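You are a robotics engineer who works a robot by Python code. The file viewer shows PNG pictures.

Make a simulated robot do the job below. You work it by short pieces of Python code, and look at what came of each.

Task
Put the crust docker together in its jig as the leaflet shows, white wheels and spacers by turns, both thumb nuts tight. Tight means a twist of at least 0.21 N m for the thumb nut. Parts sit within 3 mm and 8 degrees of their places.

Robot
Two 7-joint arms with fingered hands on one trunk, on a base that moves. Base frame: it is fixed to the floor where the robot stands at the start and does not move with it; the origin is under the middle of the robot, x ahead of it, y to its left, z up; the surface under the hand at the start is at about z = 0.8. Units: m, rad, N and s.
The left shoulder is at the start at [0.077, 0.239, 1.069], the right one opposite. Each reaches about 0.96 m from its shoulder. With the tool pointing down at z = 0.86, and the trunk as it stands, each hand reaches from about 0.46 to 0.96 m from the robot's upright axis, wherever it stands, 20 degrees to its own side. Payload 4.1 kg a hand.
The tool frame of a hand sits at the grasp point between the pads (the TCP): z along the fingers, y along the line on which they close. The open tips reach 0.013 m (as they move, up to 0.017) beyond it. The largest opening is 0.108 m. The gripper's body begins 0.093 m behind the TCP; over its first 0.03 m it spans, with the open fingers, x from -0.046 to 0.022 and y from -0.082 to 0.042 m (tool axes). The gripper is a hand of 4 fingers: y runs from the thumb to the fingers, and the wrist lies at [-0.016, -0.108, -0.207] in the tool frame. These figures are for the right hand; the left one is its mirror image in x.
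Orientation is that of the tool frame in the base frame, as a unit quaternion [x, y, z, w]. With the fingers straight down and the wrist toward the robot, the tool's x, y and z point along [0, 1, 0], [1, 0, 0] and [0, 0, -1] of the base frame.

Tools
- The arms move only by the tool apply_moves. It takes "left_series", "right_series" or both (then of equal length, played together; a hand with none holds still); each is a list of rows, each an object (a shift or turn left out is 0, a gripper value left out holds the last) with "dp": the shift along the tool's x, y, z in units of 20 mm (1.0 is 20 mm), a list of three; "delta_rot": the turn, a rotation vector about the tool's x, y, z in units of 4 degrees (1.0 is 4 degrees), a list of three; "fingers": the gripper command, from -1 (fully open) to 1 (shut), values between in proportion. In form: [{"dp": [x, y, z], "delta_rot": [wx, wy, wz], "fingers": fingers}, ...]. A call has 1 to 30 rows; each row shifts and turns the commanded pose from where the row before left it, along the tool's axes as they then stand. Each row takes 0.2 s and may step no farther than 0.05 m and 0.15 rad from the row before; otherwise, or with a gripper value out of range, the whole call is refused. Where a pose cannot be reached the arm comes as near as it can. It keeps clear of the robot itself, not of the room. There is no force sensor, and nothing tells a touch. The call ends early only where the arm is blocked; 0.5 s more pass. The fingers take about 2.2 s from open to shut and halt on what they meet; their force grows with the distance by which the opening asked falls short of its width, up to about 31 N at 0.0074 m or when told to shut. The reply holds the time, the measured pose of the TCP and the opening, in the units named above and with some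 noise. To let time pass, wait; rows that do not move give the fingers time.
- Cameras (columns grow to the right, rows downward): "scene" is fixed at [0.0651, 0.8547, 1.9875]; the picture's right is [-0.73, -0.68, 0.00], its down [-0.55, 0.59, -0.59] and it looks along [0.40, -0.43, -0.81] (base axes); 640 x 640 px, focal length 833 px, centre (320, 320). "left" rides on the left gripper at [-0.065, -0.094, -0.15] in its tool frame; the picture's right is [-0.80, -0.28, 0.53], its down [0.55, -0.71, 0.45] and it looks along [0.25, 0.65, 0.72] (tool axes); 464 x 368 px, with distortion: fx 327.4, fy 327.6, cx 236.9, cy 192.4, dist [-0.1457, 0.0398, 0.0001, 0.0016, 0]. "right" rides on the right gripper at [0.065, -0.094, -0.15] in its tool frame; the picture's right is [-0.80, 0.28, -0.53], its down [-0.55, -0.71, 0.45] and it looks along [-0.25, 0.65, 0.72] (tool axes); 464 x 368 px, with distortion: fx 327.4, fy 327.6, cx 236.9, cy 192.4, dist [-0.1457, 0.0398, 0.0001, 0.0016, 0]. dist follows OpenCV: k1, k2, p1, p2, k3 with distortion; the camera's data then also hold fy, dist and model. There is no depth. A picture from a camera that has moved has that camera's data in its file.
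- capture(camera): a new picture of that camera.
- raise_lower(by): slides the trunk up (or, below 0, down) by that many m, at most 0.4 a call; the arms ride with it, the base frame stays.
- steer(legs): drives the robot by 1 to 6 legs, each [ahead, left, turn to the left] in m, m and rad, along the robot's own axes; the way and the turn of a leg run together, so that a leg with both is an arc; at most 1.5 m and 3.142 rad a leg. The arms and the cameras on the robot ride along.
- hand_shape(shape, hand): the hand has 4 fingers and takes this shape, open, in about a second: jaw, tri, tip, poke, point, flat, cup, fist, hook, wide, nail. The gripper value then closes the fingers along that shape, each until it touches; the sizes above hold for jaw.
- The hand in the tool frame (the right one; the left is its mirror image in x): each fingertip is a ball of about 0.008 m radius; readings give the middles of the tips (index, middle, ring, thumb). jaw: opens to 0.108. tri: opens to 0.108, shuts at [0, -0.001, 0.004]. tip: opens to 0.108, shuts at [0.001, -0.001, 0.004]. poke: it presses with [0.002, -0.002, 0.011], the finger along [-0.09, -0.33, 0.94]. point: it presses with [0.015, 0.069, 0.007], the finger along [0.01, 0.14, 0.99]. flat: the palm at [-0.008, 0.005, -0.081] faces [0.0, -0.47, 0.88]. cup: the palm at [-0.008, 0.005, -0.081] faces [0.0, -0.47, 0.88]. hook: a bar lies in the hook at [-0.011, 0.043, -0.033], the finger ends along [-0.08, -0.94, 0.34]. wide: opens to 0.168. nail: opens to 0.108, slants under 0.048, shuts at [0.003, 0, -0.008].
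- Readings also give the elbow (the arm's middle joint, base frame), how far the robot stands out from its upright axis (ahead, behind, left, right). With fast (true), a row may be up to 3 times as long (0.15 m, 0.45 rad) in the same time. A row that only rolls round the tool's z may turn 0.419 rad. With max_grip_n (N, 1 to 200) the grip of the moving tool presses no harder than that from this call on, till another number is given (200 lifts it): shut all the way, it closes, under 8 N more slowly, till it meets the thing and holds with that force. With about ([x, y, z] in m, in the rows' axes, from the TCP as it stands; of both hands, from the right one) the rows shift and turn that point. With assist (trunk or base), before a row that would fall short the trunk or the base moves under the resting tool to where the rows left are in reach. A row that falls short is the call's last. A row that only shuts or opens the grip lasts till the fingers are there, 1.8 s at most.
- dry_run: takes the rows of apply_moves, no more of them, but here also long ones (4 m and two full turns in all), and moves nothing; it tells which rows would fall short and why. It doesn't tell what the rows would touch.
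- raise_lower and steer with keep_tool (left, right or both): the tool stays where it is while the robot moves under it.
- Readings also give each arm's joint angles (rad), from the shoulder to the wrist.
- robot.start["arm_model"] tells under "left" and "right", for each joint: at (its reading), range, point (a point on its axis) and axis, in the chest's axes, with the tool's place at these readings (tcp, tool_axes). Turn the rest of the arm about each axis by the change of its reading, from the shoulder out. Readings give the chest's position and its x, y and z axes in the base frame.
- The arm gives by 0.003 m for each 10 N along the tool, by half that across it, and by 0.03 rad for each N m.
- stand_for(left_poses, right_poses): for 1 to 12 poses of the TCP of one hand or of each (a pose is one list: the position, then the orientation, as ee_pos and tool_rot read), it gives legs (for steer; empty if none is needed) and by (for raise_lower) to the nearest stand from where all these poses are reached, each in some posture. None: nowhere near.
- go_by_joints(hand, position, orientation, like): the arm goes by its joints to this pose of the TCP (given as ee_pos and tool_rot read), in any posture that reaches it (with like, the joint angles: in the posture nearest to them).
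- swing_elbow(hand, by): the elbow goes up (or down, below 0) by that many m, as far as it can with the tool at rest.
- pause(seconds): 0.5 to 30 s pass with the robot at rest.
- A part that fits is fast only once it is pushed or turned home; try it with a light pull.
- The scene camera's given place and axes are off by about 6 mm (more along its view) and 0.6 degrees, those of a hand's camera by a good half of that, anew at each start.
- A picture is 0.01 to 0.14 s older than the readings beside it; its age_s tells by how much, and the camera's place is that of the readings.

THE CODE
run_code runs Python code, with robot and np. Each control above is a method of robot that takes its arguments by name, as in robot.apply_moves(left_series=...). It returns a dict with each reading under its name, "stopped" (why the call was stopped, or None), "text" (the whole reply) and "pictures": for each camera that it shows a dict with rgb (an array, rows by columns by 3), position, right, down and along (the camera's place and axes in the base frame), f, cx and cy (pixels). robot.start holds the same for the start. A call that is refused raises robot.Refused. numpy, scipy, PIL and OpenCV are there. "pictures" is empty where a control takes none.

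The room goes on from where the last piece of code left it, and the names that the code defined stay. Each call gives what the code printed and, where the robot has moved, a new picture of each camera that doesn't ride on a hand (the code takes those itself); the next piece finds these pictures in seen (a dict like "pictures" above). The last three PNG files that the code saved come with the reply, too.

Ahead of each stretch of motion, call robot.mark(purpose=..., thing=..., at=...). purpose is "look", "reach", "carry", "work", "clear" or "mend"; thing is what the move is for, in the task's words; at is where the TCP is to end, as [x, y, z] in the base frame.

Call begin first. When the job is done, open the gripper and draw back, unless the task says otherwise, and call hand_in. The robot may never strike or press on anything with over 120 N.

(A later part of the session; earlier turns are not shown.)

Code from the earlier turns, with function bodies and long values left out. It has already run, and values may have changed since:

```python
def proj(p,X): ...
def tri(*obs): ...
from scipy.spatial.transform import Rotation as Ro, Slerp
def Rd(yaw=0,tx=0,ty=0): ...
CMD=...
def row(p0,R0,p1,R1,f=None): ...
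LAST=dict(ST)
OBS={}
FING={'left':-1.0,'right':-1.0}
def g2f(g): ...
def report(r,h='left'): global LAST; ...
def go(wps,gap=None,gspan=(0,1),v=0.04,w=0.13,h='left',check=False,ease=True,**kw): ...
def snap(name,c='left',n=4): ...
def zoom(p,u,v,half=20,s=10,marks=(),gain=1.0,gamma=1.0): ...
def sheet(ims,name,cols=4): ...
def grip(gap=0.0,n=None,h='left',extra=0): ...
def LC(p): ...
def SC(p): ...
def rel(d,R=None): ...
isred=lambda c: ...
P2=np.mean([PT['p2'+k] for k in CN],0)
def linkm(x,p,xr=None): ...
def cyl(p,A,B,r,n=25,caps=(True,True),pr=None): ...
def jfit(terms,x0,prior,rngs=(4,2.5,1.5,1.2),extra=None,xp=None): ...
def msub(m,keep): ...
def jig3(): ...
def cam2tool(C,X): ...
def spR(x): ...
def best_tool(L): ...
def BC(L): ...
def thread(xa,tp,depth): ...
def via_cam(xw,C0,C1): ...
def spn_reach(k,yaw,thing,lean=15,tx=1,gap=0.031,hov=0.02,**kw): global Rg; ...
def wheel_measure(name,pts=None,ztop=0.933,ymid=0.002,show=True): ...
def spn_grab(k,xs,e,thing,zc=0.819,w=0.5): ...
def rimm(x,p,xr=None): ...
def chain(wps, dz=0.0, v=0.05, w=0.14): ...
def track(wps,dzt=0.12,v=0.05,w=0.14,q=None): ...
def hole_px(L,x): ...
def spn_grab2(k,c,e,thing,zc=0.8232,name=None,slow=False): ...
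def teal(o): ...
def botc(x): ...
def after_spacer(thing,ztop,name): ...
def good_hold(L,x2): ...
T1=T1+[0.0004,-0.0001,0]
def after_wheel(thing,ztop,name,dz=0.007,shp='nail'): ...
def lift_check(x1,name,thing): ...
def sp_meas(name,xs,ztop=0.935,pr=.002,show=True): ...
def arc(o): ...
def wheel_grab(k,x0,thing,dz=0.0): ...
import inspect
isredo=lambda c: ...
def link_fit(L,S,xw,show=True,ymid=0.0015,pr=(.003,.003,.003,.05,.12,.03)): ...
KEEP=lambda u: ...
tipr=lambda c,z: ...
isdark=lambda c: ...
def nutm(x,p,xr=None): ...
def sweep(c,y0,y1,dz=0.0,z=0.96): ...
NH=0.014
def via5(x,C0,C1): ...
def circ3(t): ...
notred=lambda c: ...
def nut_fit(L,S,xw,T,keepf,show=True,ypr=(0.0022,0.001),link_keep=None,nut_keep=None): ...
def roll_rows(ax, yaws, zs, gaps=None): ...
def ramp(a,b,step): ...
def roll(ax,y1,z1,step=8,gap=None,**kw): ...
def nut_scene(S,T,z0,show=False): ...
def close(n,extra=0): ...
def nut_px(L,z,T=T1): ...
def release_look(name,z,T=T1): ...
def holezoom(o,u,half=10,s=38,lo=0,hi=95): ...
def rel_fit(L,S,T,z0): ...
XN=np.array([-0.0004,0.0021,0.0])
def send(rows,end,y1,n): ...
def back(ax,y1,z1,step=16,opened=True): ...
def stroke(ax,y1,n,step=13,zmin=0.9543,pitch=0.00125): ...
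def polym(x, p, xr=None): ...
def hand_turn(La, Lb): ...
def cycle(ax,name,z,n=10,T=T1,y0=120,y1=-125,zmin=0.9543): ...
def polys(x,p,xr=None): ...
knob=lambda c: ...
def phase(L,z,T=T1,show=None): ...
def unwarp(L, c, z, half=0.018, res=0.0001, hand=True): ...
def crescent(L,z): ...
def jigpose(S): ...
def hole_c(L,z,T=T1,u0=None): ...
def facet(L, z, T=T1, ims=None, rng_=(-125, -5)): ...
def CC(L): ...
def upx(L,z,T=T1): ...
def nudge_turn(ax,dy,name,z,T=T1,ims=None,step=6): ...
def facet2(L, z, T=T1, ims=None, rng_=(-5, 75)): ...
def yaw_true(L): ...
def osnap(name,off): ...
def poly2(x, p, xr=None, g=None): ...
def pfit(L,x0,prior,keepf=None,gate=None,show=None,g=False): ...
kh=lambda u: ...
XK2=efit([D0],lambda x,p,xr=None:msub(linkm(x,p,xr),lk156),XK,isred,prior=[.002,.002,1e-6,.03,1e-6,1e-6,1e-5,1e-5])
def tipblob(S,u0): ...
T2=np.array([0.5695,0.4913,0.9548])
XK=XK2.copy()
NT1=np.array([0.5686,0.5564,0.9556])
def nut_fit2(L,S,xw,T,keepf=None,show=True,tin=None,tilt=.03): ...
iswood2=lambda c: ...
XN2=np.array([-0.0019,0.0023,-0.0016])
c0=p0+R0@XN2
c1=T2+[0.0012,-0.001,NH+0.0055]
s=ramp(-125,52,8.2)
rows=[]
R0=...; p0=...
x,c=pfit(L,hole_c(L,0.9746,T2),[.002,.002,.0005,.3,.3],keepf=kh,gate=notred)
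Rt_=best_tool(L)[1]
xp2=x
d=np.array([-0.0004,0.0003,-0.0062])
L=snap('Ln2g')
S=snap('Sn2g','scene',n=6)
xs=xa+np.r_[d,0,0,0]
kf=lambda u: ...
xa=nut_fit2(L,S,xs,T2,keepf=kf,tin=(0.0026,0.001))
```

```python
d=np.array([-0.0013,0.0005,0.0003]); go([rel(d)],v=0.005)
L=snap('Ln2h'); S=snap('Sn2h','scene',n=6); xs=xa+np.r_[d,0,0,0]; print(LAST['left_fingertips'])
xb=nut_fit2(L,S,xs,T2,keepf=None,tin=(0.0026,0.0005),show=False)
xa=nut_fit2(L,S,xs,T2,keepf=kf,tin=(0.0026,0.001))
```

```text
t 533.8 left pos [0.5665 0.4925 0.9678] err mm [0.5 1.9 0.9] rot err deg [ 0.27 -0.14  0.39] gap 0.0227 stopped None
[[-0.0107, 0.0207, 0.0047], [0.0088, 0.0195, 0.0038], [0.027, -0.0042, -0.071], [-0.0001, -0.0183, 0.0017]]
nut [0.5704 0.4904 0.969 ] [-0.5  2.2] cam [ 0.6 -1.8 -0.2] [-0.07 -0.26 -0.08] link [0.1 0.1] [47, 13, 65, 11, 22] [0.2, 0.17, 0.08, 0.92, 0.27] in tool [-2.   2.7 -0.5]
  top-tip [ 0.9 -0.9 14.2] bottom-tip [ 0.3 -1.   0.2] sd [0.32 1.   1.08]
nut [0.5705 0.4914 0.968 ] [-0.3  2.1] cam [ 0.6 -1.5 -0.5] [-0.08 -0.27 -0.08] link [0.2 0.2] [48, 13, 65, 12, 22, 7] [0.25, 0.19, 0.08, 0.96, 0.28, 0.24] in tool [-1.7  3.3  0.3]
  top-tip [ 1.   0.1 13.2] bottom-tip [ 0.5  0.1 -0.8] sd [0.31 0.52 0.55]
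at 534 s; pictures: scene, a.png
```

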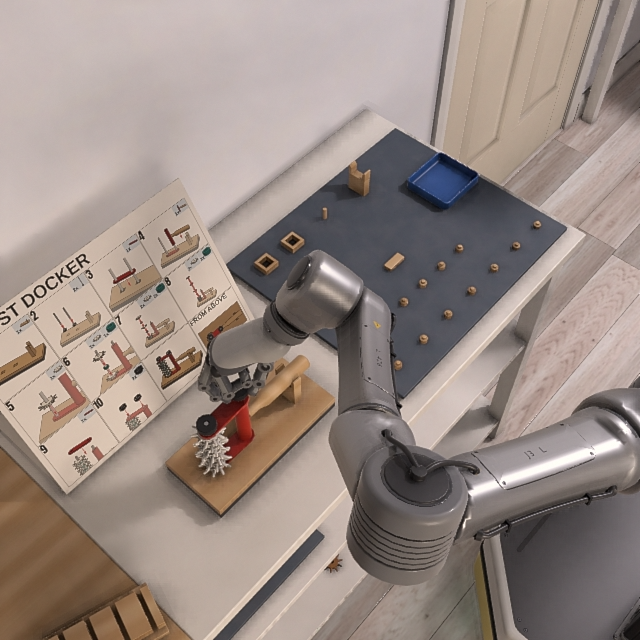

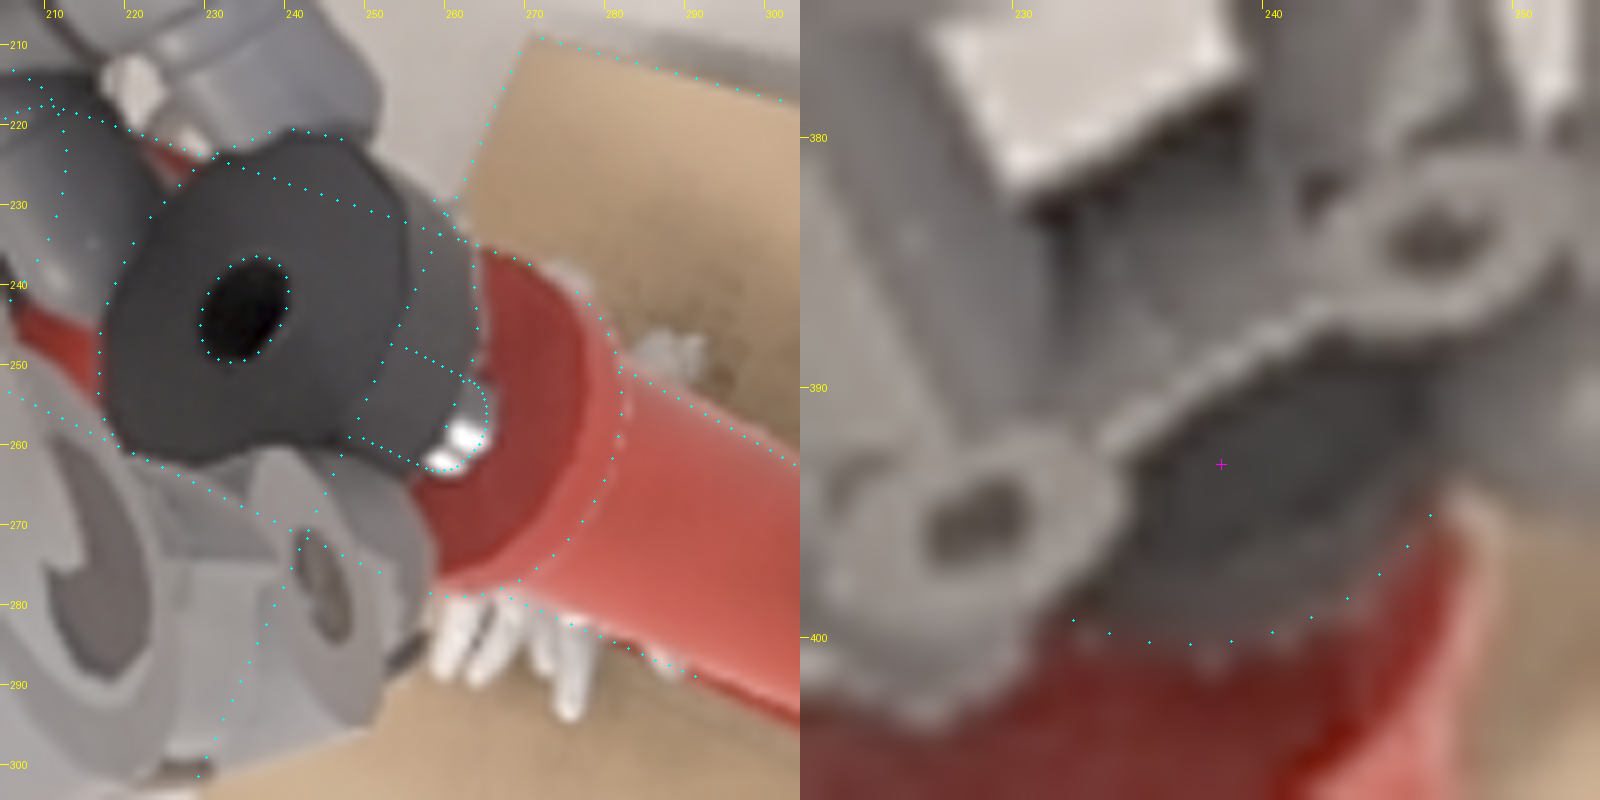

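```python
p0,R0=CMD['left']; rows=[]; dsum=np.zeros(3)
for s in [[-0.0003,0.0002,-0.001],[-0.0002,0,-0.0018],[-0.0002,0,-0.002],[0,0,-0.002]]:
    p=p0+np.array(s); rows.append(row(p0,R0,p,R0)); p0=p; dsum+=s
r=robot.apply_moves(left_series=rows); CMD['left']=[p0,R0]; report(r); print(r['left_fingertips'])
L=snap('Ln2i'); S=snap('Sn2i','scene',n=6); xs=xa+np.r_[dsum,0,0,0]
kf=lambda u:(u[:,1]>396.5)&(u[:,0]>233.5)
xb=nut_fit2(L,S,xs,T2,keepf=kf,tin=(0.0028,0.001)); print(proj(nut_fit2.C,xb[:3]))
```

```text
t 535.2 left pos [0.5659 0.4917 0.9622] err mm [0.6 0.9 2.1] rot err deg [ 0.08 -0.3   0.13] gap 0.0227 stopped None
[[-0.0107, 0.0207, 0.0047], [0.0088, 0.0195, 0.0038], [0.027, -0.0042, -0.071], [-0.0001, -0.0183, 0.0017]]
nut [0.57   0.4925 0.9613] [-0.7  1.2] cam [ 1.2 -2.  -1. ] [-0.08 -0.32 -0.01] link [-0.2  0.1] [49, 9, 65, 13, 21, 7] [0.22, 0.38, 0.1, 0.56, 0.33, 0.45] in tool [-1.3  3.8  0.8]
  top-tip [0.5 1.2 6.5] bottom-tip [ 0.2  1.  -7.5] sd [0.32 0.64 0.63]
[234.8049 243.1128]
at 535 s; pictures: scene, a.png
```

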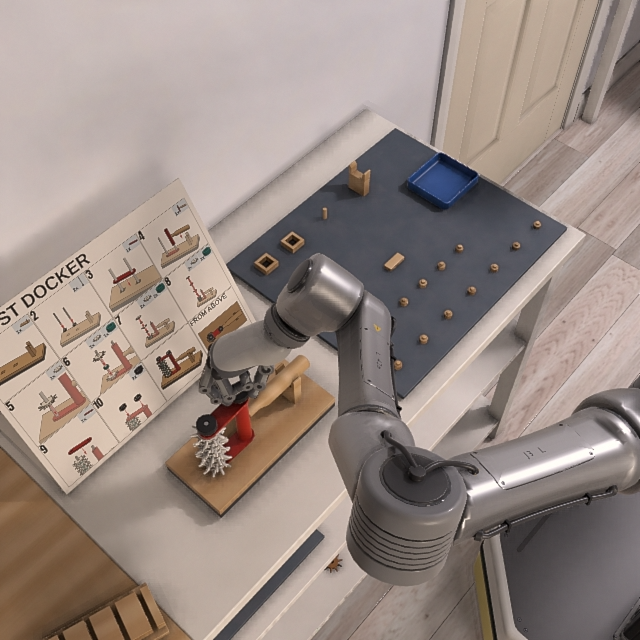

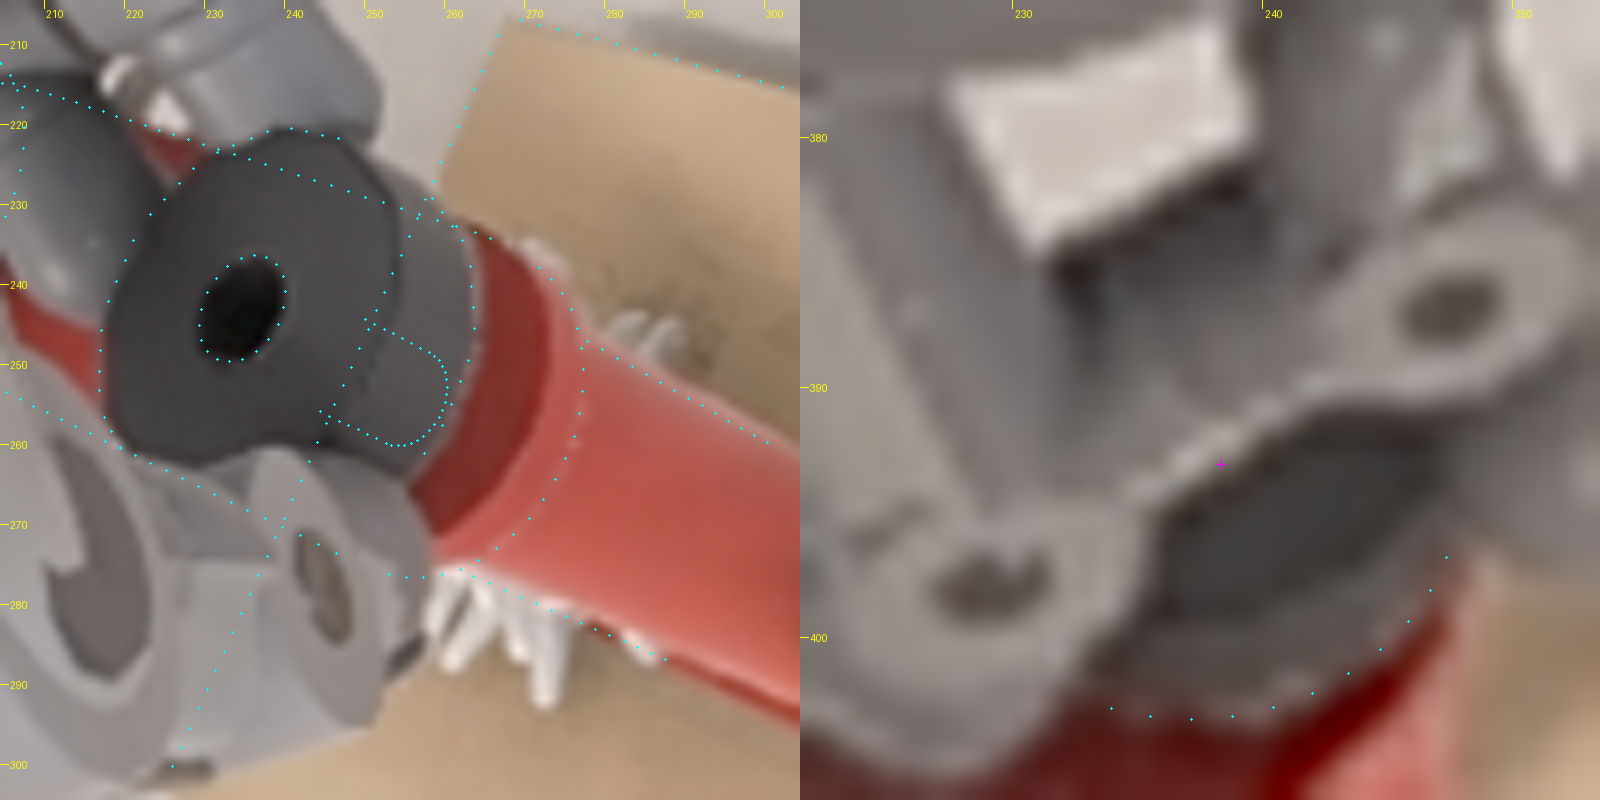

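```python
p0,R0=CMD['left']; AX2=(p0+R0@np.array([-0.0016,0.0031,0]))[:2]-[0.0003,0.0003]; print(AX2)
robot.mark(purpose='work',thing='thumb nut 2',at=[AX2[0],AX2[1],0.958])
rows=[{'fingers':g2f(0.039)}]; FING['left']=g2f(0.039); s=ramp(52,120,7.8); Xa=np.array([-0.0016,0.0031,0]); c0=p0+R0@Xa; c1=np.r_[AX2,0.9582]
for a in s:
    R=Rd(52+68*a,-3*(1-a),7*(1-a)); p=c0+(c1-c0)*a-R@(Xa+(XN-Xa)*a); rows.append(row(p0,R0,p,R)); p0,R0=p,R
send(rows,[p0,R0],120,30); print(LAST['left_joint angles'])
L=snap('Ln2j'); S=snap('Sn2j','scene'); C=BC(L); x=hole_c(L,0.9604,T2); print(proj(C,x[:3]),(cam2tool(C,x[:3])*1e3).round(1),crescent(L,0.9604))
sheet([zoom(L,245,255,60,7,gamma=.6,marks=[proj(C,nutm(x,C)[0])]),zoom(S,228,405,30,14,gamma=.6)],'a.png')
```

```text
[0.5682 0.492 ]
t 538.7 left pos [0.5695 0.4895 0.9588] err mm [ 0.6 -0.5  0.6] rot err deg [ 0.06 -0.22  0.6 ] gap 0.0391 stopped None
[1.772, 1.363, -1.841, 1.841, 1.66, -1.862, 2.819]
[230.7194 245.6452] [ 0.8  2.3 -1.5] (np.float64(10.48), array([230.7, 245.6]))
at 539 s; pictures: scene, a.png
```

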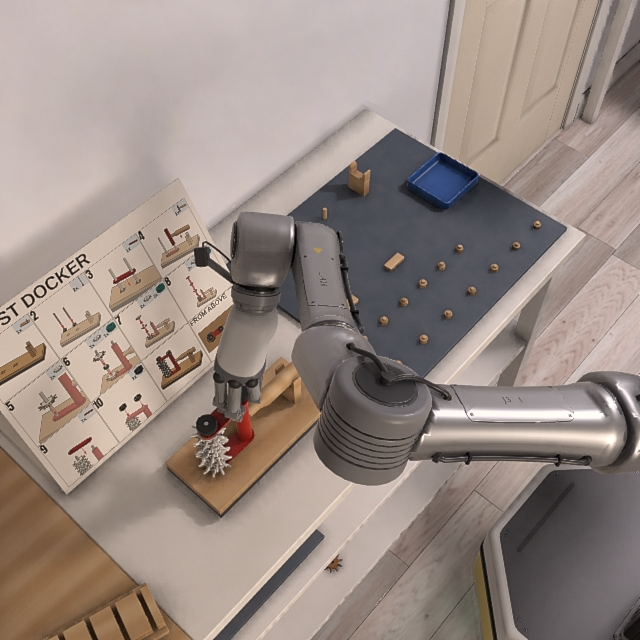

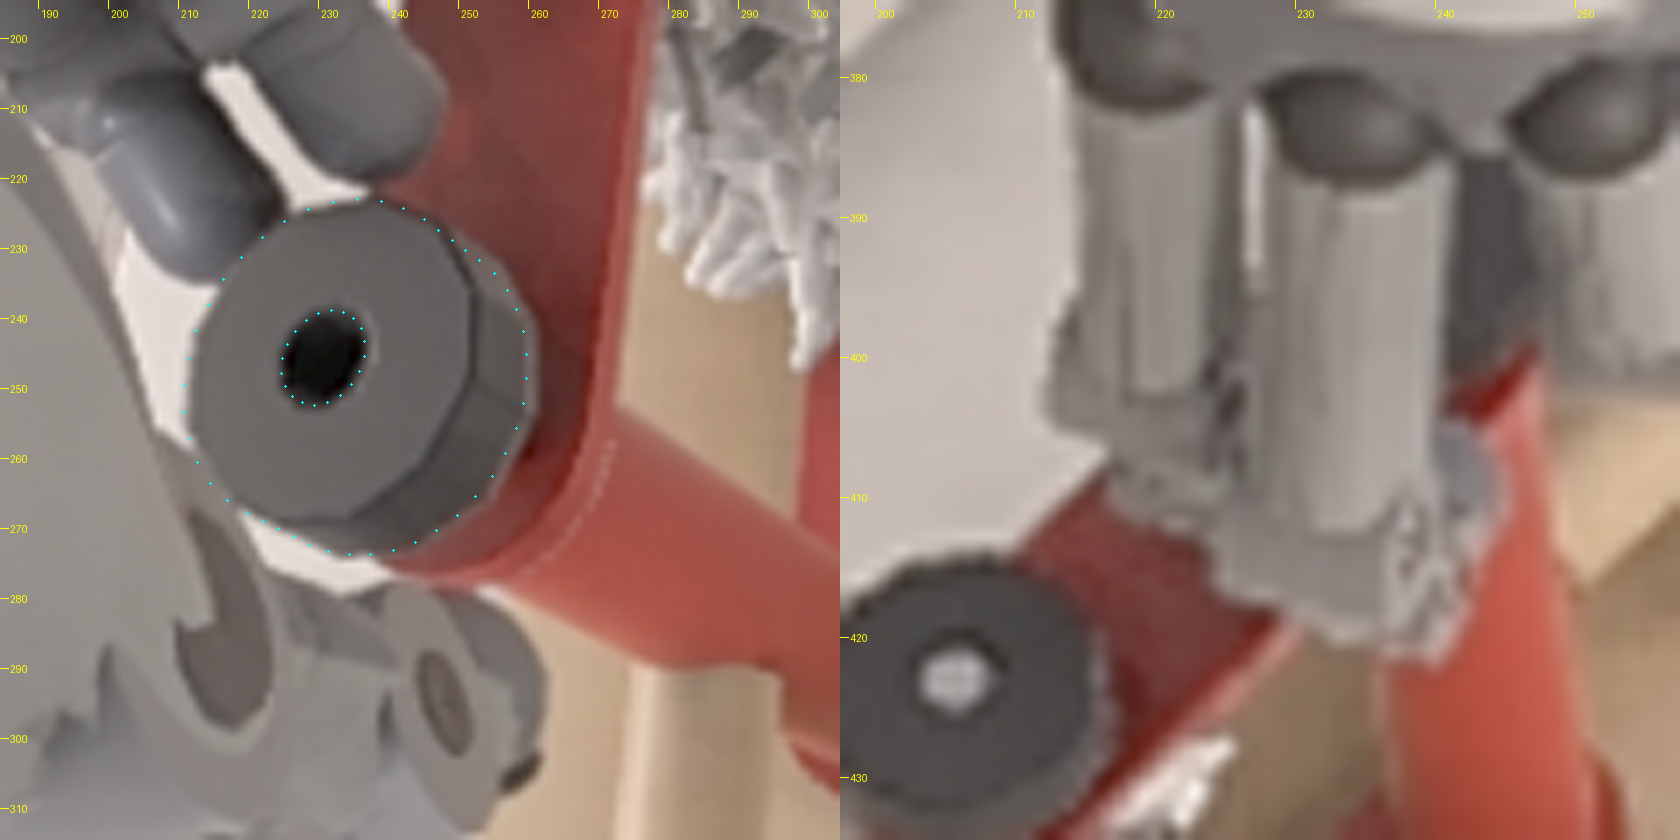

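```python
def recentre(La,Lc,z,T,drop=0.00085):
    Ca=dict(CC(La)); Ca['position']=Ca['position']-[0,0,drop]
    X,res=tri((Ca,*upx(La,z,T)),(CC(Lc),*upx(Lc,z,T))); print('  nut in cmd frame',X.round(4),res); return X
def tipoff(L,z,T):
    # depth of the bolt's tip under the knob's top, from the tip's disc in the hole
    return crescent(L,z)[0]-1.3
def turn_look(ax,La,name,z,n,T=T2,y1=-125,pitch=0.00125,zmin=0.9545):
    stroke(ax,y1,n,zmin=zmin,pitch=pitch); Lb=snap('L'+name+'1'); print('  ',LAST['left_fingertips'])
    grip(0.039,n=30); Lc=snap('L'+name); S=snap('S'+name,'scene',n=6)
    print('  px',upx(La,z,T).round(1),upx(Lb,z,T).round(1),upx(Lc,z,T).round(1),'crescent',crescent(Lc,z)[0],'facets',[facet(o,z,T,rng_=(-20,95))[0::2] for o in(La,Lb,Lc)])
    X=recentre(La,Lc,z,T)
    return X,[zoom(La,238,252,32,7,gamma=.5),zoom(Lb,238,252,32,7,gamma=.5),zoom(Lc,238,252,32,7,gamma=.5),zoom(S,*proj(SC(S),T),16,14,gamma=.6)]
AX2=AX2+np.array([-0.0005,-0.0003])
X,ims=turn_look(AX2,OBS['Ln2j'],'n2k',0.960,10,pitch=0.002)
sheet(ims,'a.png')
```

```text
t 544.0 left pos [0.5677 0.4928 0.9571] err mm [-1.5 -0.4  0.3] rot err deg [-0.07 -0.22  0.81] gap 0.0243 stopped None
   [[-0.0098, 0.0185, 0.0041], [0.0102, 0.0184, 0.004], [0.0272, -0.0037, -0.0706], [0.0004, -0.0203, 0.002]]
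t 545.5 left pos [0.5679 0.4932 0.9568] err mm [-1.3  0.  -0. ] rot err deg [-0.03 -0.11  0.31] gap 0.0384 stopped None
  tips [[-0.0102, 0.0272, 0.0047], [0.0094, 0.0264, 0.0039], [0.0265, -0.0078, -0.0613], [0.0022, -0.0284, 0.003]]
  px [230.7 245.7] [229.4 245.3] [225.5 245.3] crescent 9.73 facets [(7.0, 0.113), (6.2, 0.184), (29.7, 0.202)]
  nut in cmd frame [0.5697 0.4903 0.9622] [0.0002, 0.0002]
at 546 s; pictures: scene, a.png
```

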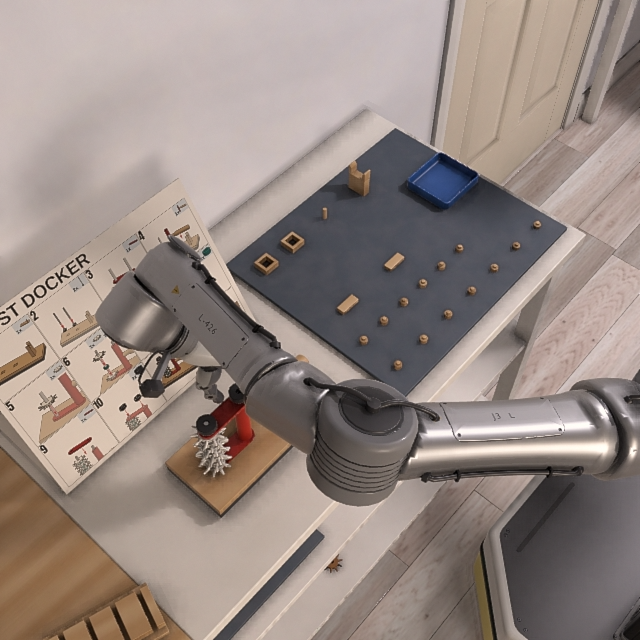

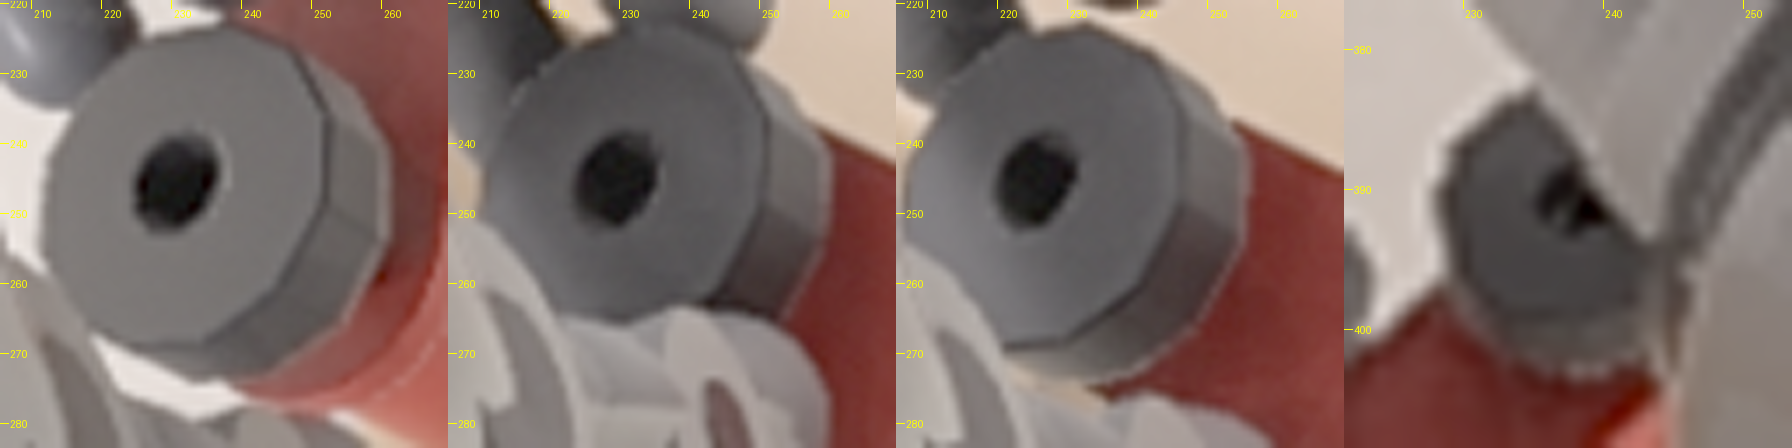

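```python
def cyc2(X,name,z,n=10,T=T2,y0=120,**kw):
    global AX2
    AX2=X[:2].copy(); back(AX2,y0,max(0.9545,X[2]-0.0018)); La=snap('L'+name+'0')
    return turn_look(AX2,La,name,z,n,T,**kw)
X,ims=cyc2(X,'n2l',0.9605,pitch=0.0016)
hz=[zoom(OBS[k],*upx(OBS[k],.96,T2),9,25,gain=2.4,gamma=.8) for k in('Ln2j','Ln2k','Ln2l0','Ln2l')]
sheet(ims+hz,'a.png')
```

```text
t 549.4 left pos [0.5693 0.4891 0.9603] err mm [-1.1  0.8 -0.1] rot err deg [ 0.31 -0.27  0.38] gap 0.0386 stopped None
t 554.9 left pos [0.571  0.4924 0.96  ] err mm [-0.3  0.6  0.7] rot err deg [-0.18 -0.18  0.45] gap 0.0236 stopped None
   [[-0.0095, 0.0198, 0.0042], [0.0096, 0.0186, 0.0038], [0.028, -0.0049, -0.0713], [0.001, -0.0185, 0.0028]]
t 556.3 left pos [0.5708 0.4923 0.9583] err mm [-0.5  0.5 -1. ] rot err deg [-0.07 -0.22  0.45] gap 0.0397 stopped None
  tips [[-0.0083, 0.0267, 0.0037], [0.008, 0.0263, 0.0042], [0.027, -0.0081, -0.0606], [0.0021, -0.027, 0.0036]]
  px [232.2 244.8] [232.5 244.8] [231.5 243.5] crescent 9.19 facets [(2.2, 0.135), (2.5, 0.175), (0.5, 0.141)]
  nut in cmd frame [0.5695 0.4901 0.9615] [0.0004, 0.0004]
at 556 s; pictures: scene, a.png
```

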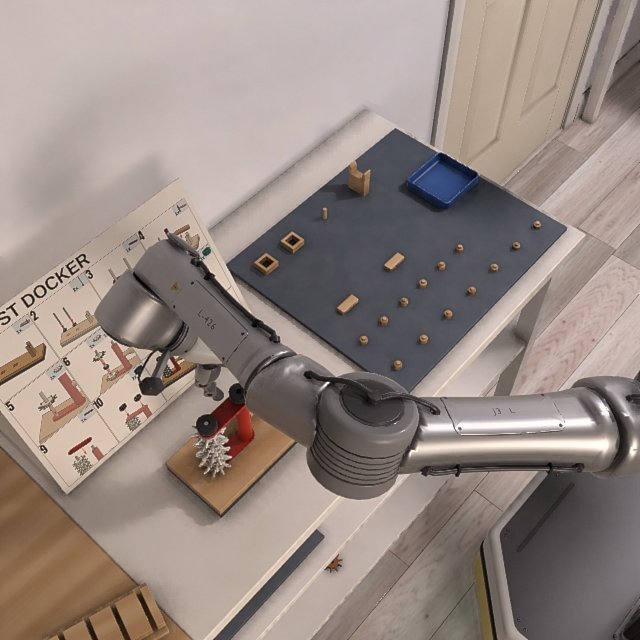

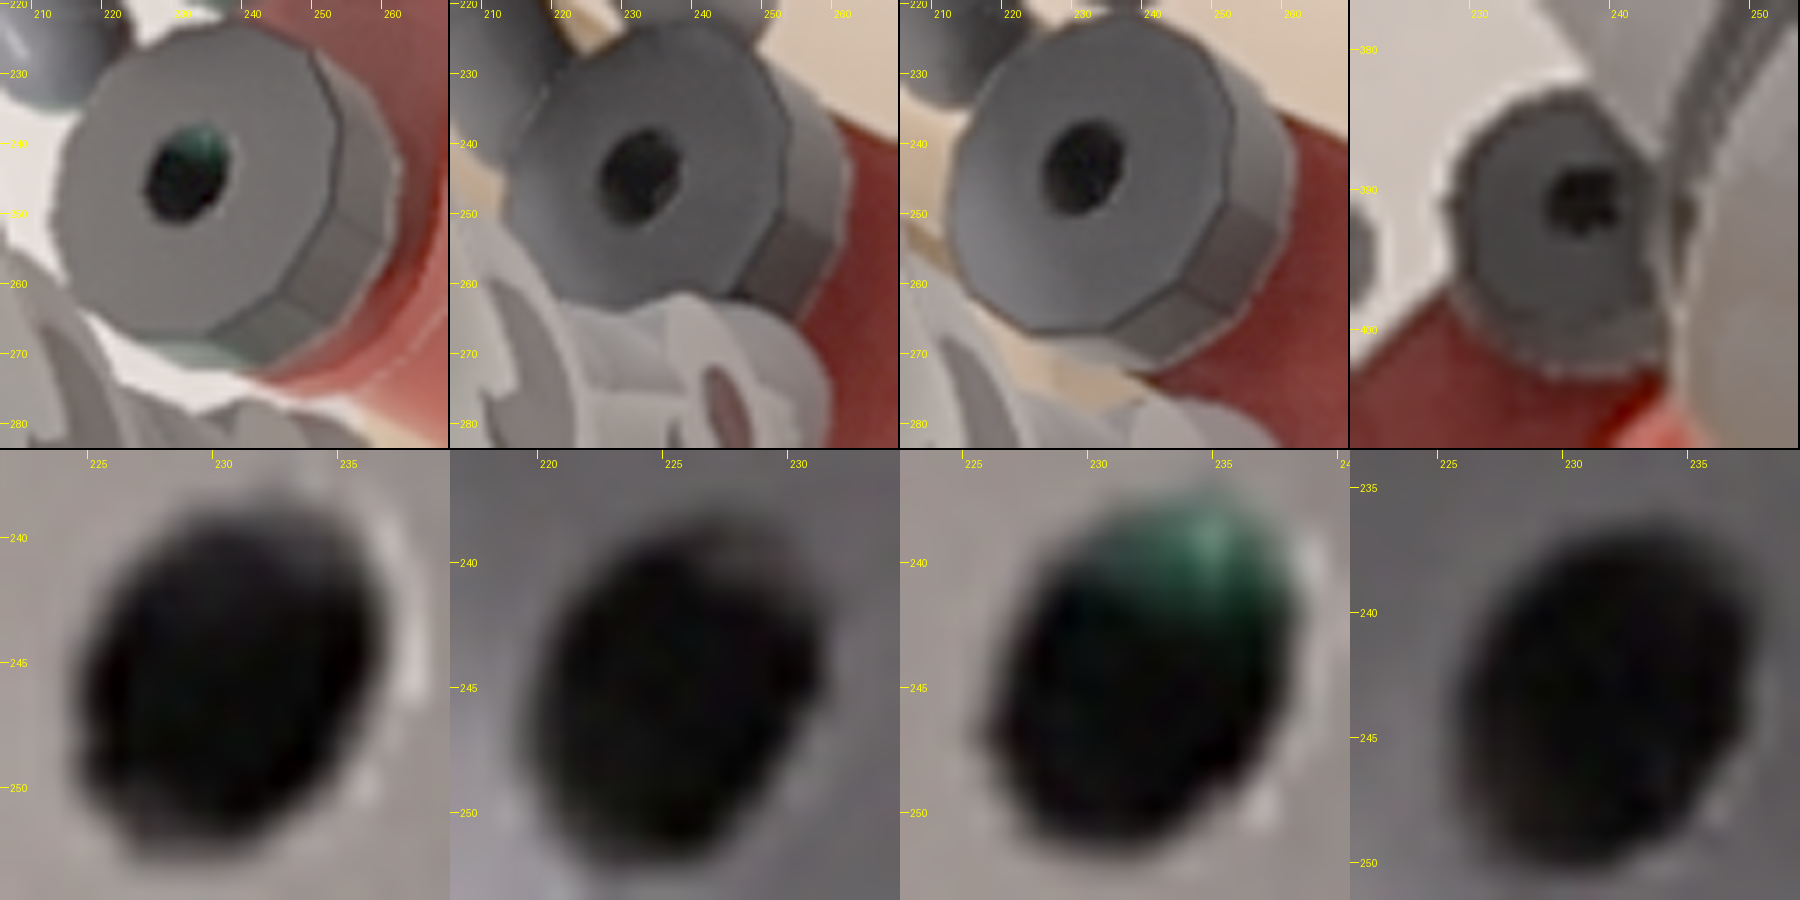

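```python
def height_fit(L,S,T,z0,sk,show=None):
    n=6; D=SC(S); xw=pfit(L,hole_c(L,z0,T),[.002,.002,1e-5,.02,.02],gate=knob)[0]
    def camf(x):
        C=LC(L); q=dict(C); Q=Ro.from_rotvec(x[n+3:n+6]).as_matrix(); t=np.array(L['rd']['left_ee_pos'])
        q['position']=t+Q@(C['position']-t)+x[n:n+3]
        for k in('right','down','along'): q[k]=Q@C[k]
        return q
    J=jig3(); sh=lambda x:np.r_[x[n+6:n+8],0]; lkeep=np.ones(156,bool); lkeep[48:96]=False
    lk_=lambda x,p:msub(linkm(XK+np.r_[sh(x),0,0,0,0,0],p),lkeep); n1=lambda x,p:nutm(np.r_[NT1+sh(x),0,0],p)
    keep=sk(proj(D,nutm(np.r_[T[:2],z0,0,0],D)[0]))
    terms=[(camf,lambda x,p:poly2(x[:n],p,xw),knob,6,0.4),(camf,lk_,isredo,10,0.3),(camf,lambda x,p:J,iswood2,10,0.4),(camf,n1,notred,10,0.5),(lambda x:D,lambda x,p:msub(nutm(x[:5],p),keep),notred,6,0.3),(lambda x:D,n1,notred,8,0.3)]
    x=jfit(terms,np.r_[xw,np.zeros(8)],[.003,.003,.005,.05,.05,.1]+[.0012]*3+[.004]*3+[.001]*2,rngs=(3,2,1.5,1.2))
    print('top-tip',((x[:3]-T)*1e3).round(2),'tilt',np.degrees(x[3:5]).round(1),'frame shift',(x[n+6:]*1e3).round(1),'cam',(x[n:n+3]*1e3).round(1),jfit.n,jfit.rms,'sd',(np.sqrt(np.diag(jfit.cov))[:3]*1e3).round(2))
    if show is not None: show.append(zoom(S,222,408,28,14,gamma=.6,marks=[proj(D,terms[i][1](x,D)[0]) for i in(4,5)]))
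    return x
ims=[]; sk=lambda u:(u[:,0]<236)|((u[:,1]>400)&(u[:,0]<242))
for k in('n2k','n2l'): height_fit(OBS['L'+k],OBS['S'+k],T2,0.961,sk,ims)
sheet(ims,'a.png')
```

```text
top-tip [-0.45 -0.25  7.31] tilt [ 0.8 -0. ] frame shift [-0.7  0.4] cam [0.3 0.3 0.4] [60, 23, 35, 64, 28, 66] [0.23, 0.2, 0.16, 0.28, 0.11, 0.34] sd [0.26 0.32 0.53]
top-tip [-0.29 -0.48  6.13] tilt [0.2 0. ] frame shift [-0.5  0.2] cam [1.4 0.9 0.3] [62, 24, 33, 61, 28, 66] [0.19, 0.13, 0.16, 0.3, 0.14, 0.45] sd [0.27 0.33 0.56]
at 556 s; pictures: a.png
```

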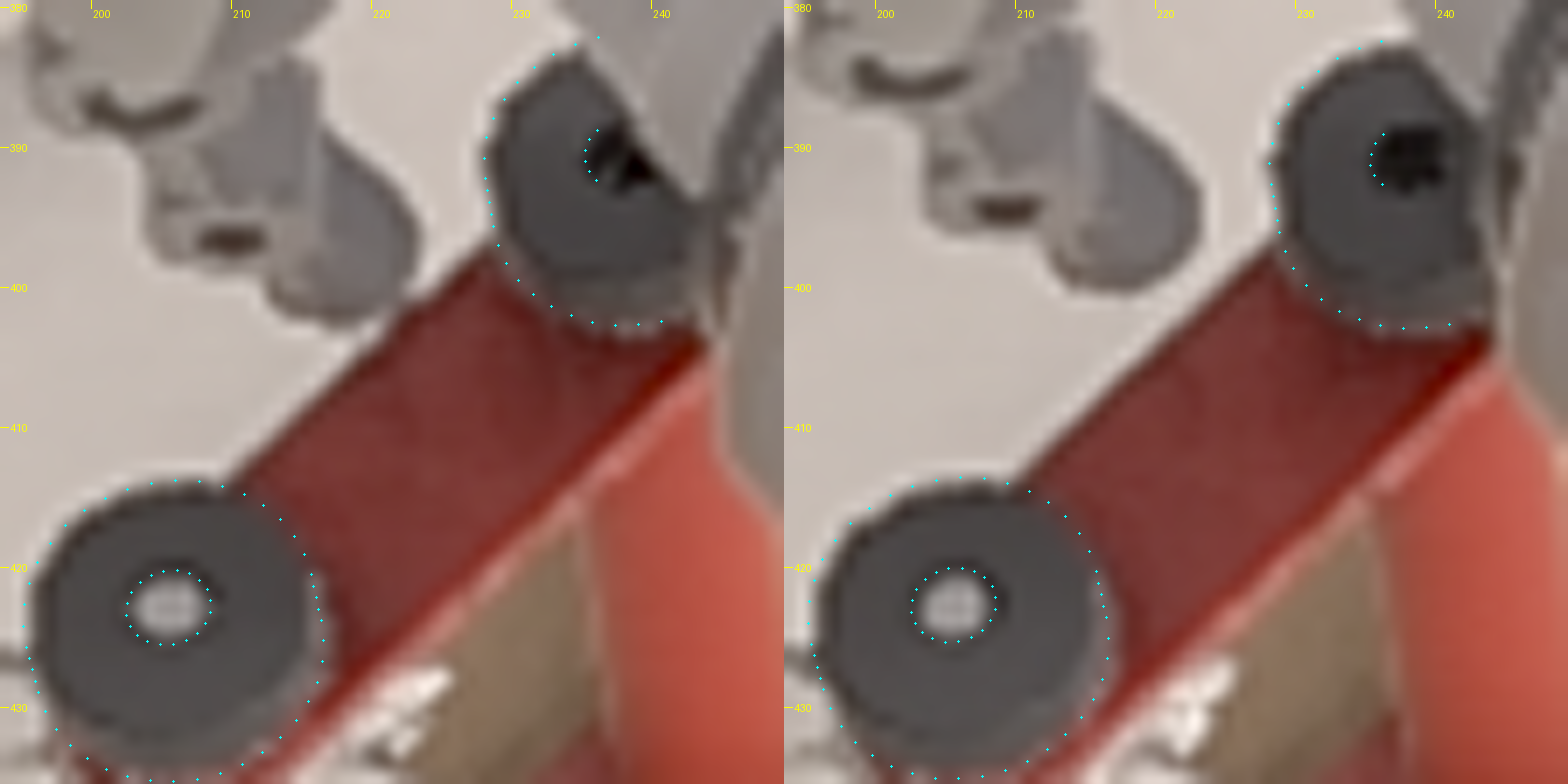

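```python
X,ims=cyc2(X,'n2m',0.960,n=8); h1=height_fit(OBS['Ln2m'],OBS['Sn2m'],T2,0.960,sk)
if h1[2]<0.9606:
    X,im2=cyc2(X,'n2n',0.959,n=8); h2=height_fit(OBS['Ln2n'],OBS['Sn2n'],T2,0.959,sk); ims+=im2
sheet(ims,'a.png')
```

```text
t 560.3 left pos [0.5683 0.4881 0.9587] err mm [-1.9  0.  -1. ] rot err deg [ 0.17 -0.19  0.38] gap 0.0399 stopped None
t 565.6 left pos [0.5691 0.4913 0.9581] err mm [-2.  -0.3 -0.8] rot err deg [-0.18 -0.18  0.56] gap 0.0237 stopped None
   [[-0.0098, 0.0189, 0.0043], [0.0096, 0.0185, 0.0041], [0.0267, -0.0042, -0.0705], [0.0012, -0.0191, 0.0031]]
t 567.0 left pos [0.5696 0.4925 0.9589] err mm [-1.5  0.9  0. ] rot err deg [ 0.07 -0.14  0.56] gap 0.0389 stopped None
  tips [[-0.0087, 0.0271, 0.005], [0.0086, 0.0268, 0.0044], [0.0272, -0.0071, -0.0608], [0.003, -0.0269, 0.0029]]
  px [231.5 243.8] [232.4 245.8] [231.4 245.8] crescent 7.46 facets [(28.1, 0.141), (29.0, 0.176), (28.0, 0.142)]
  nut in cmd frame [0.57   0.4905 0.9615] [0.0003, 0.0003]
top-tip [-1.59  0.32  6.81] tilt [ 1. -1.] frame shift [-0.6  0. ] cam [0.3 1.1 1.2] [57, 1, 15, 32, 26, 62] [0.16, 0.56, 0.21, 0.58, 0.13, 0.43] sd [0.33 0.36 0.7 ]
at 567 s; pictures: scene, a.png
```

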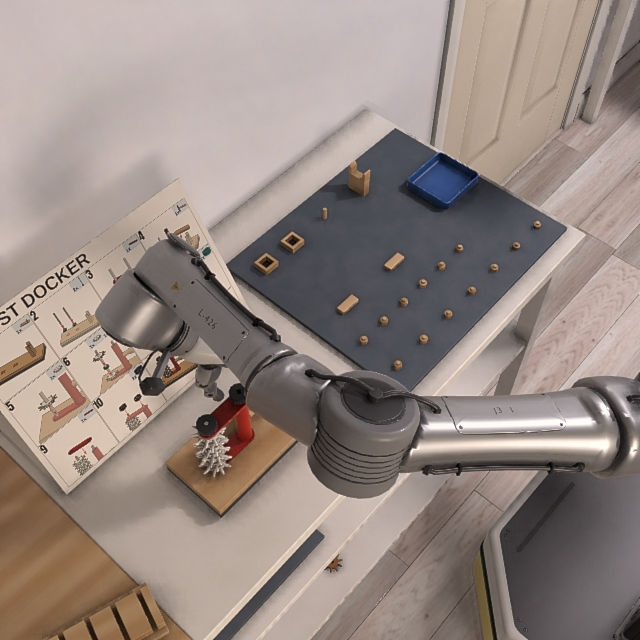

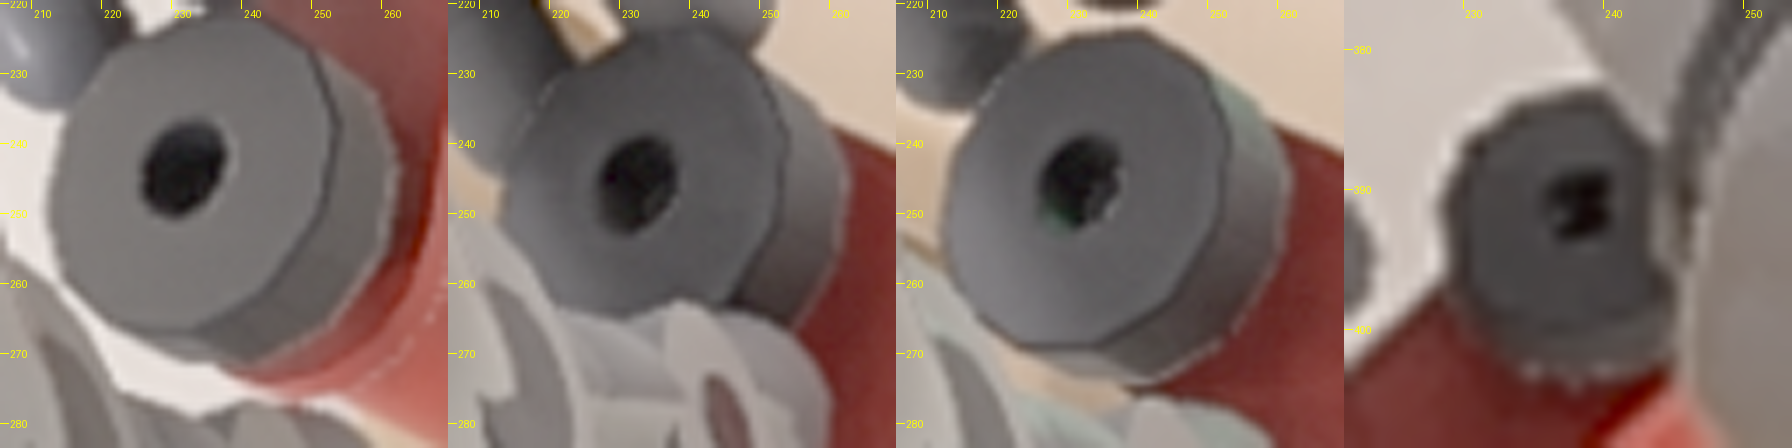

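```python
src=inspect.getsource(height_fit).replace("C=LC(L)","C=BC(L)").replace("rngs=(3,2,1.5,1.2)","rngs=(5,3,2,1.5,1.2)"); exec(src); HF_SRC=src
for k in('n2k','n2l','n2m'): height_fit(OBS['L'+k],OBS['S'+k],T2,0.961,sk)
hz=[zoom(OBS[k],*upx(OBS[k],.96,T),9,25,gain=3.2,gamma=.7) for k,T in(('Ln1i',T1),('Ln2k',T2),('Ln2l',T2),('Ln2m',T2))]
hs=[zoom(OBS[k],*proj(SC(OBS[k]),T),15,15,gain=2,gamma=.7) for k,T in(('Sn1i',T1),('Sn2k',T2),('Sn2l',T2),('Sn2m',T2))]
sheet(hz+hs,'a.png')
```

```text
top-tip [-0.38 -0.26  7.15] tilt [ 0.6 -0.1] frame shift [-0.7  0.5] cam [0.  1.  0.4] [60, 23, 35, 62, 28, 67] [0.26, 0.17, 0.16, 0.28, 0.11, 0.39] sd [0.26 0.32 0.53]
top-tip [-0.11 -0.69  5.85] tilt [ 0.2 -0.4] frame shift [-0.4  0.2] cam [0.7 0.7 0. ] [61, 24, 33, 59, 30, 66] [0.19, 0.16, 0.15, 0.28, 0.16, 0.37] sd [0.27 0.32 0.56]
top-tip [-0.3  -0.56  5.01] tilt [ 0.5 -1.4] frame shift [-0.5  0.3] cam [ 0.4  0.7 -0.1] [57, 25, 34, 60, 29, 63] [0.23, 0.09, 0.13, 0.31, 0.16, 0.46] sd [0.28 0.33 0.56]
at 567 s; pictures: a.png
```

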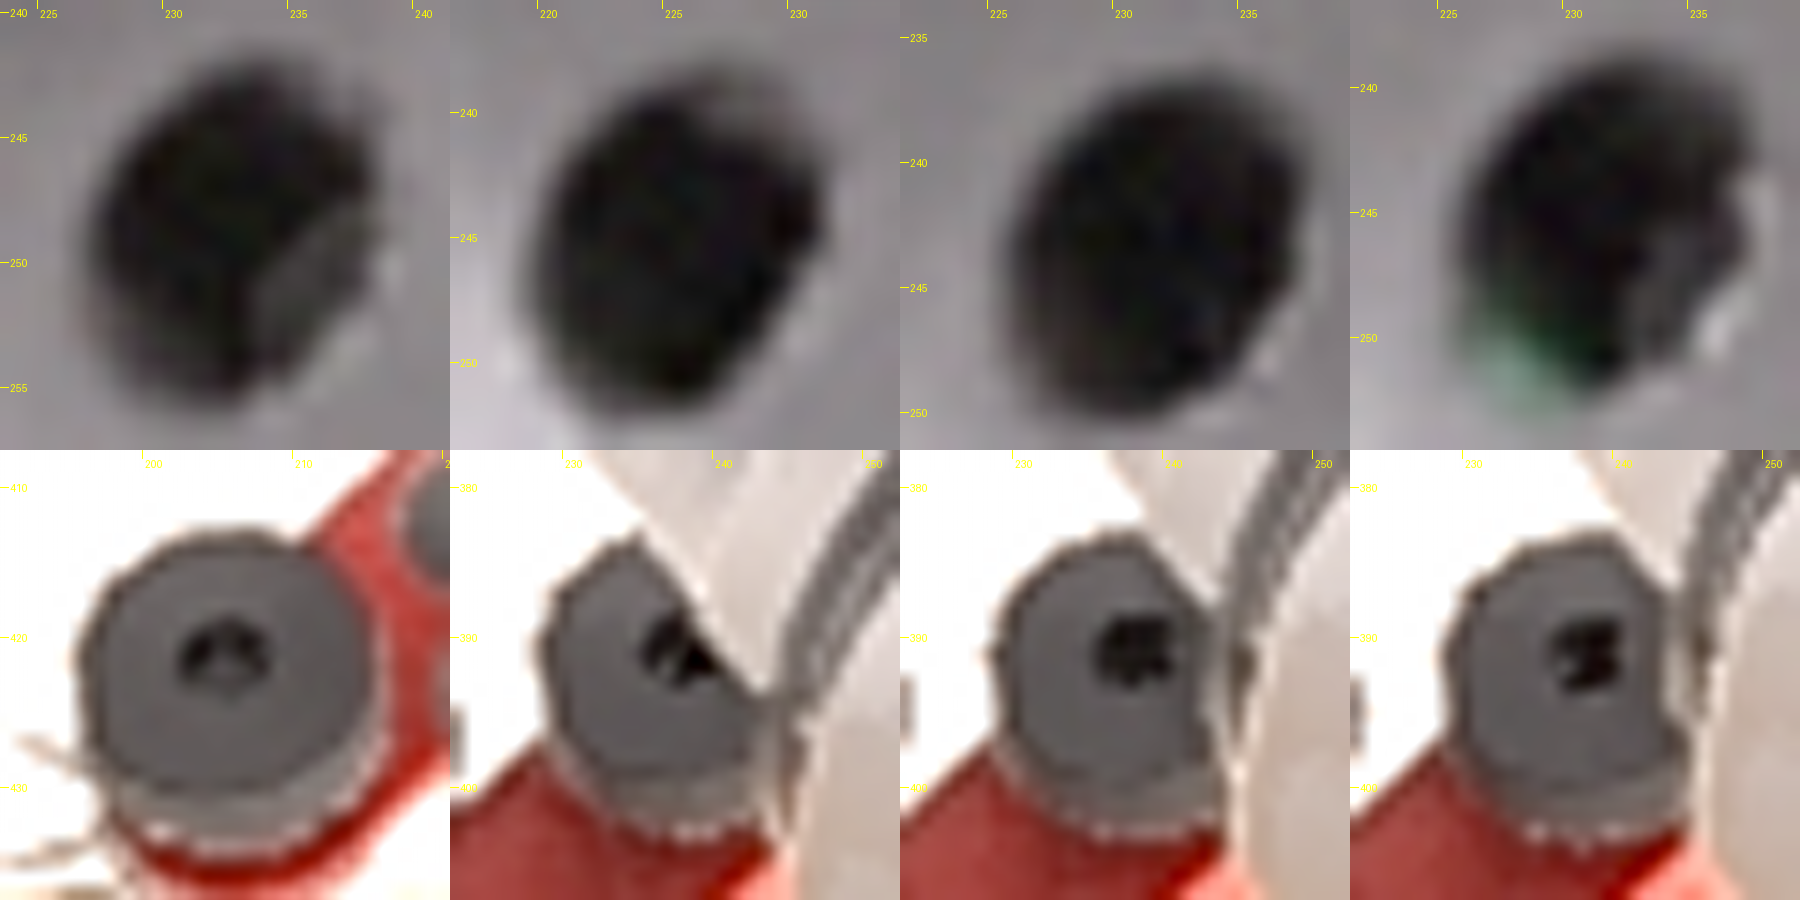

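```python
ims=[]
for nm,z in(('n2n',0.959),('n2o',0.958)):
    X,im2=cyc2(X,nm,z,n=7); h=height_fit(OBS['L'+nm],OBS['S'+nm],T2,z,sk); ims+=im2
    fa,fc=[facet(OBS['L'+nm+s],z,T2,rng_=(-20,95))[0] for s in('0','')]; lag=(fc-fa+15)%30-15; print('lag',lag)
    if abs(lag)>6: break
sheet(ims,'a.png')
```

```text
t 570.8 left pos [0.5703 0.4881 0.9597] err mm [-0.4 -0.4 -0. ] rot err deg [ 0.26 -0.52  0.74] gap 0.0392 stopped None
t 576.1 left pos [0.5708 0.4932 0.9602] err mm [-0.8  1.2  1.3] rot err deg [-0.03 -0.47  0.92] gap 0.0233 stopped None
   [[-0.0091, 0.0182, 0.0044], [0.0092, 0.0194, 0.0038], [0.0261, -0.004, -0.0703], [0.0006, -0.0199, 0.0035]]
t 577.5 left pos [0.5704 0.4936 0.9589] err mm [-1.2  1.6  0. ] rot err deg [ 0.01 -0.36  0.56] gap 0.0391 stopped None
  tips [[-0.0095, 0.0266, 0.0048], [0.0093, 0.0269, 0.0042], [0.0268, -0.0082, -0.0601], [0.0015, -0.0272, 0.0034]]
  px [232.3 246.1] [233.8 249.3] [232.1 245.9] crescent 6.39 facets [(25.7, 0.133), (26.1, 0.171), (26.5, 0.156)]
  nut in cmd frame [0.5703 0.49   0.9599] [0.0004, 0.0004]
top-tip [-0.58 -0.15  4.89] tilt [ 1.1 -1. ] frame shift [-0.6  0.3] cam [-0.4  0.6  0.3] [59, 22, 34, 66, 25, 62] [0.17, 0.25, 0.2, 0.37, 0.23, 0.39] sd [0.29 0.36 0.58]
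lag 0.8000000000000007
t 581.4 left pos [0.5688 0.4878 0.9622] err mm [-2.2 -0.2  4.1] rot err deg [ 0.07 -0.69  0.85] gap 0.0395 stopped None
t 586.7 left pos [0.5703 0.4924 0.9593] err mm [-1.5  0.9  2. ] rot err deg [-0.25 -0.4   0.81] gap 0.024 stopped None
   [[-0.0104, 0.0188, 0.004], [0.0092, 0.0195, 0.0043], [0.027, -0.0043, -0.0718], [0.001, -0.0201, 0.003]]
t 588.1 left pos [0.5703 0.4926 0.9594] err mm [-1.5  1.1  2.1] rot err deg [-0.07 -0.22  0.81] gap 0.038 stopped None
  tips [[-0.0106, 0.0269, 0.0048], [0.0095, 0.0272, 0.0032], [0.0273, -0.0083, -0.0604], [0.0022, -0.0263, 0.0028]]
  px [233.8 245.7] [234.8 248.3] [234.  246.5] crescent 5.85 facets [(22.7, 0.147), (24.7, 0.164), (26.7, 0.139)]
  nut in cmd frame [0.5704 0.4902 0.9571] [0.0002, 0.0002]
top-tip [-0.09 -0.69  3.25] tilt [ 1.1 -0.5] frame shift [-0.4  0.1] cam [0.1 0.9 0.9] [53, 24, 34, 67, 21, 64] [0.21, 0.19, 0.17, 0.34, 0.12, 0.37] sd [0.28 0.36 0.58]
lag 4.0
at 588 s; pictures: scene, a.png
```

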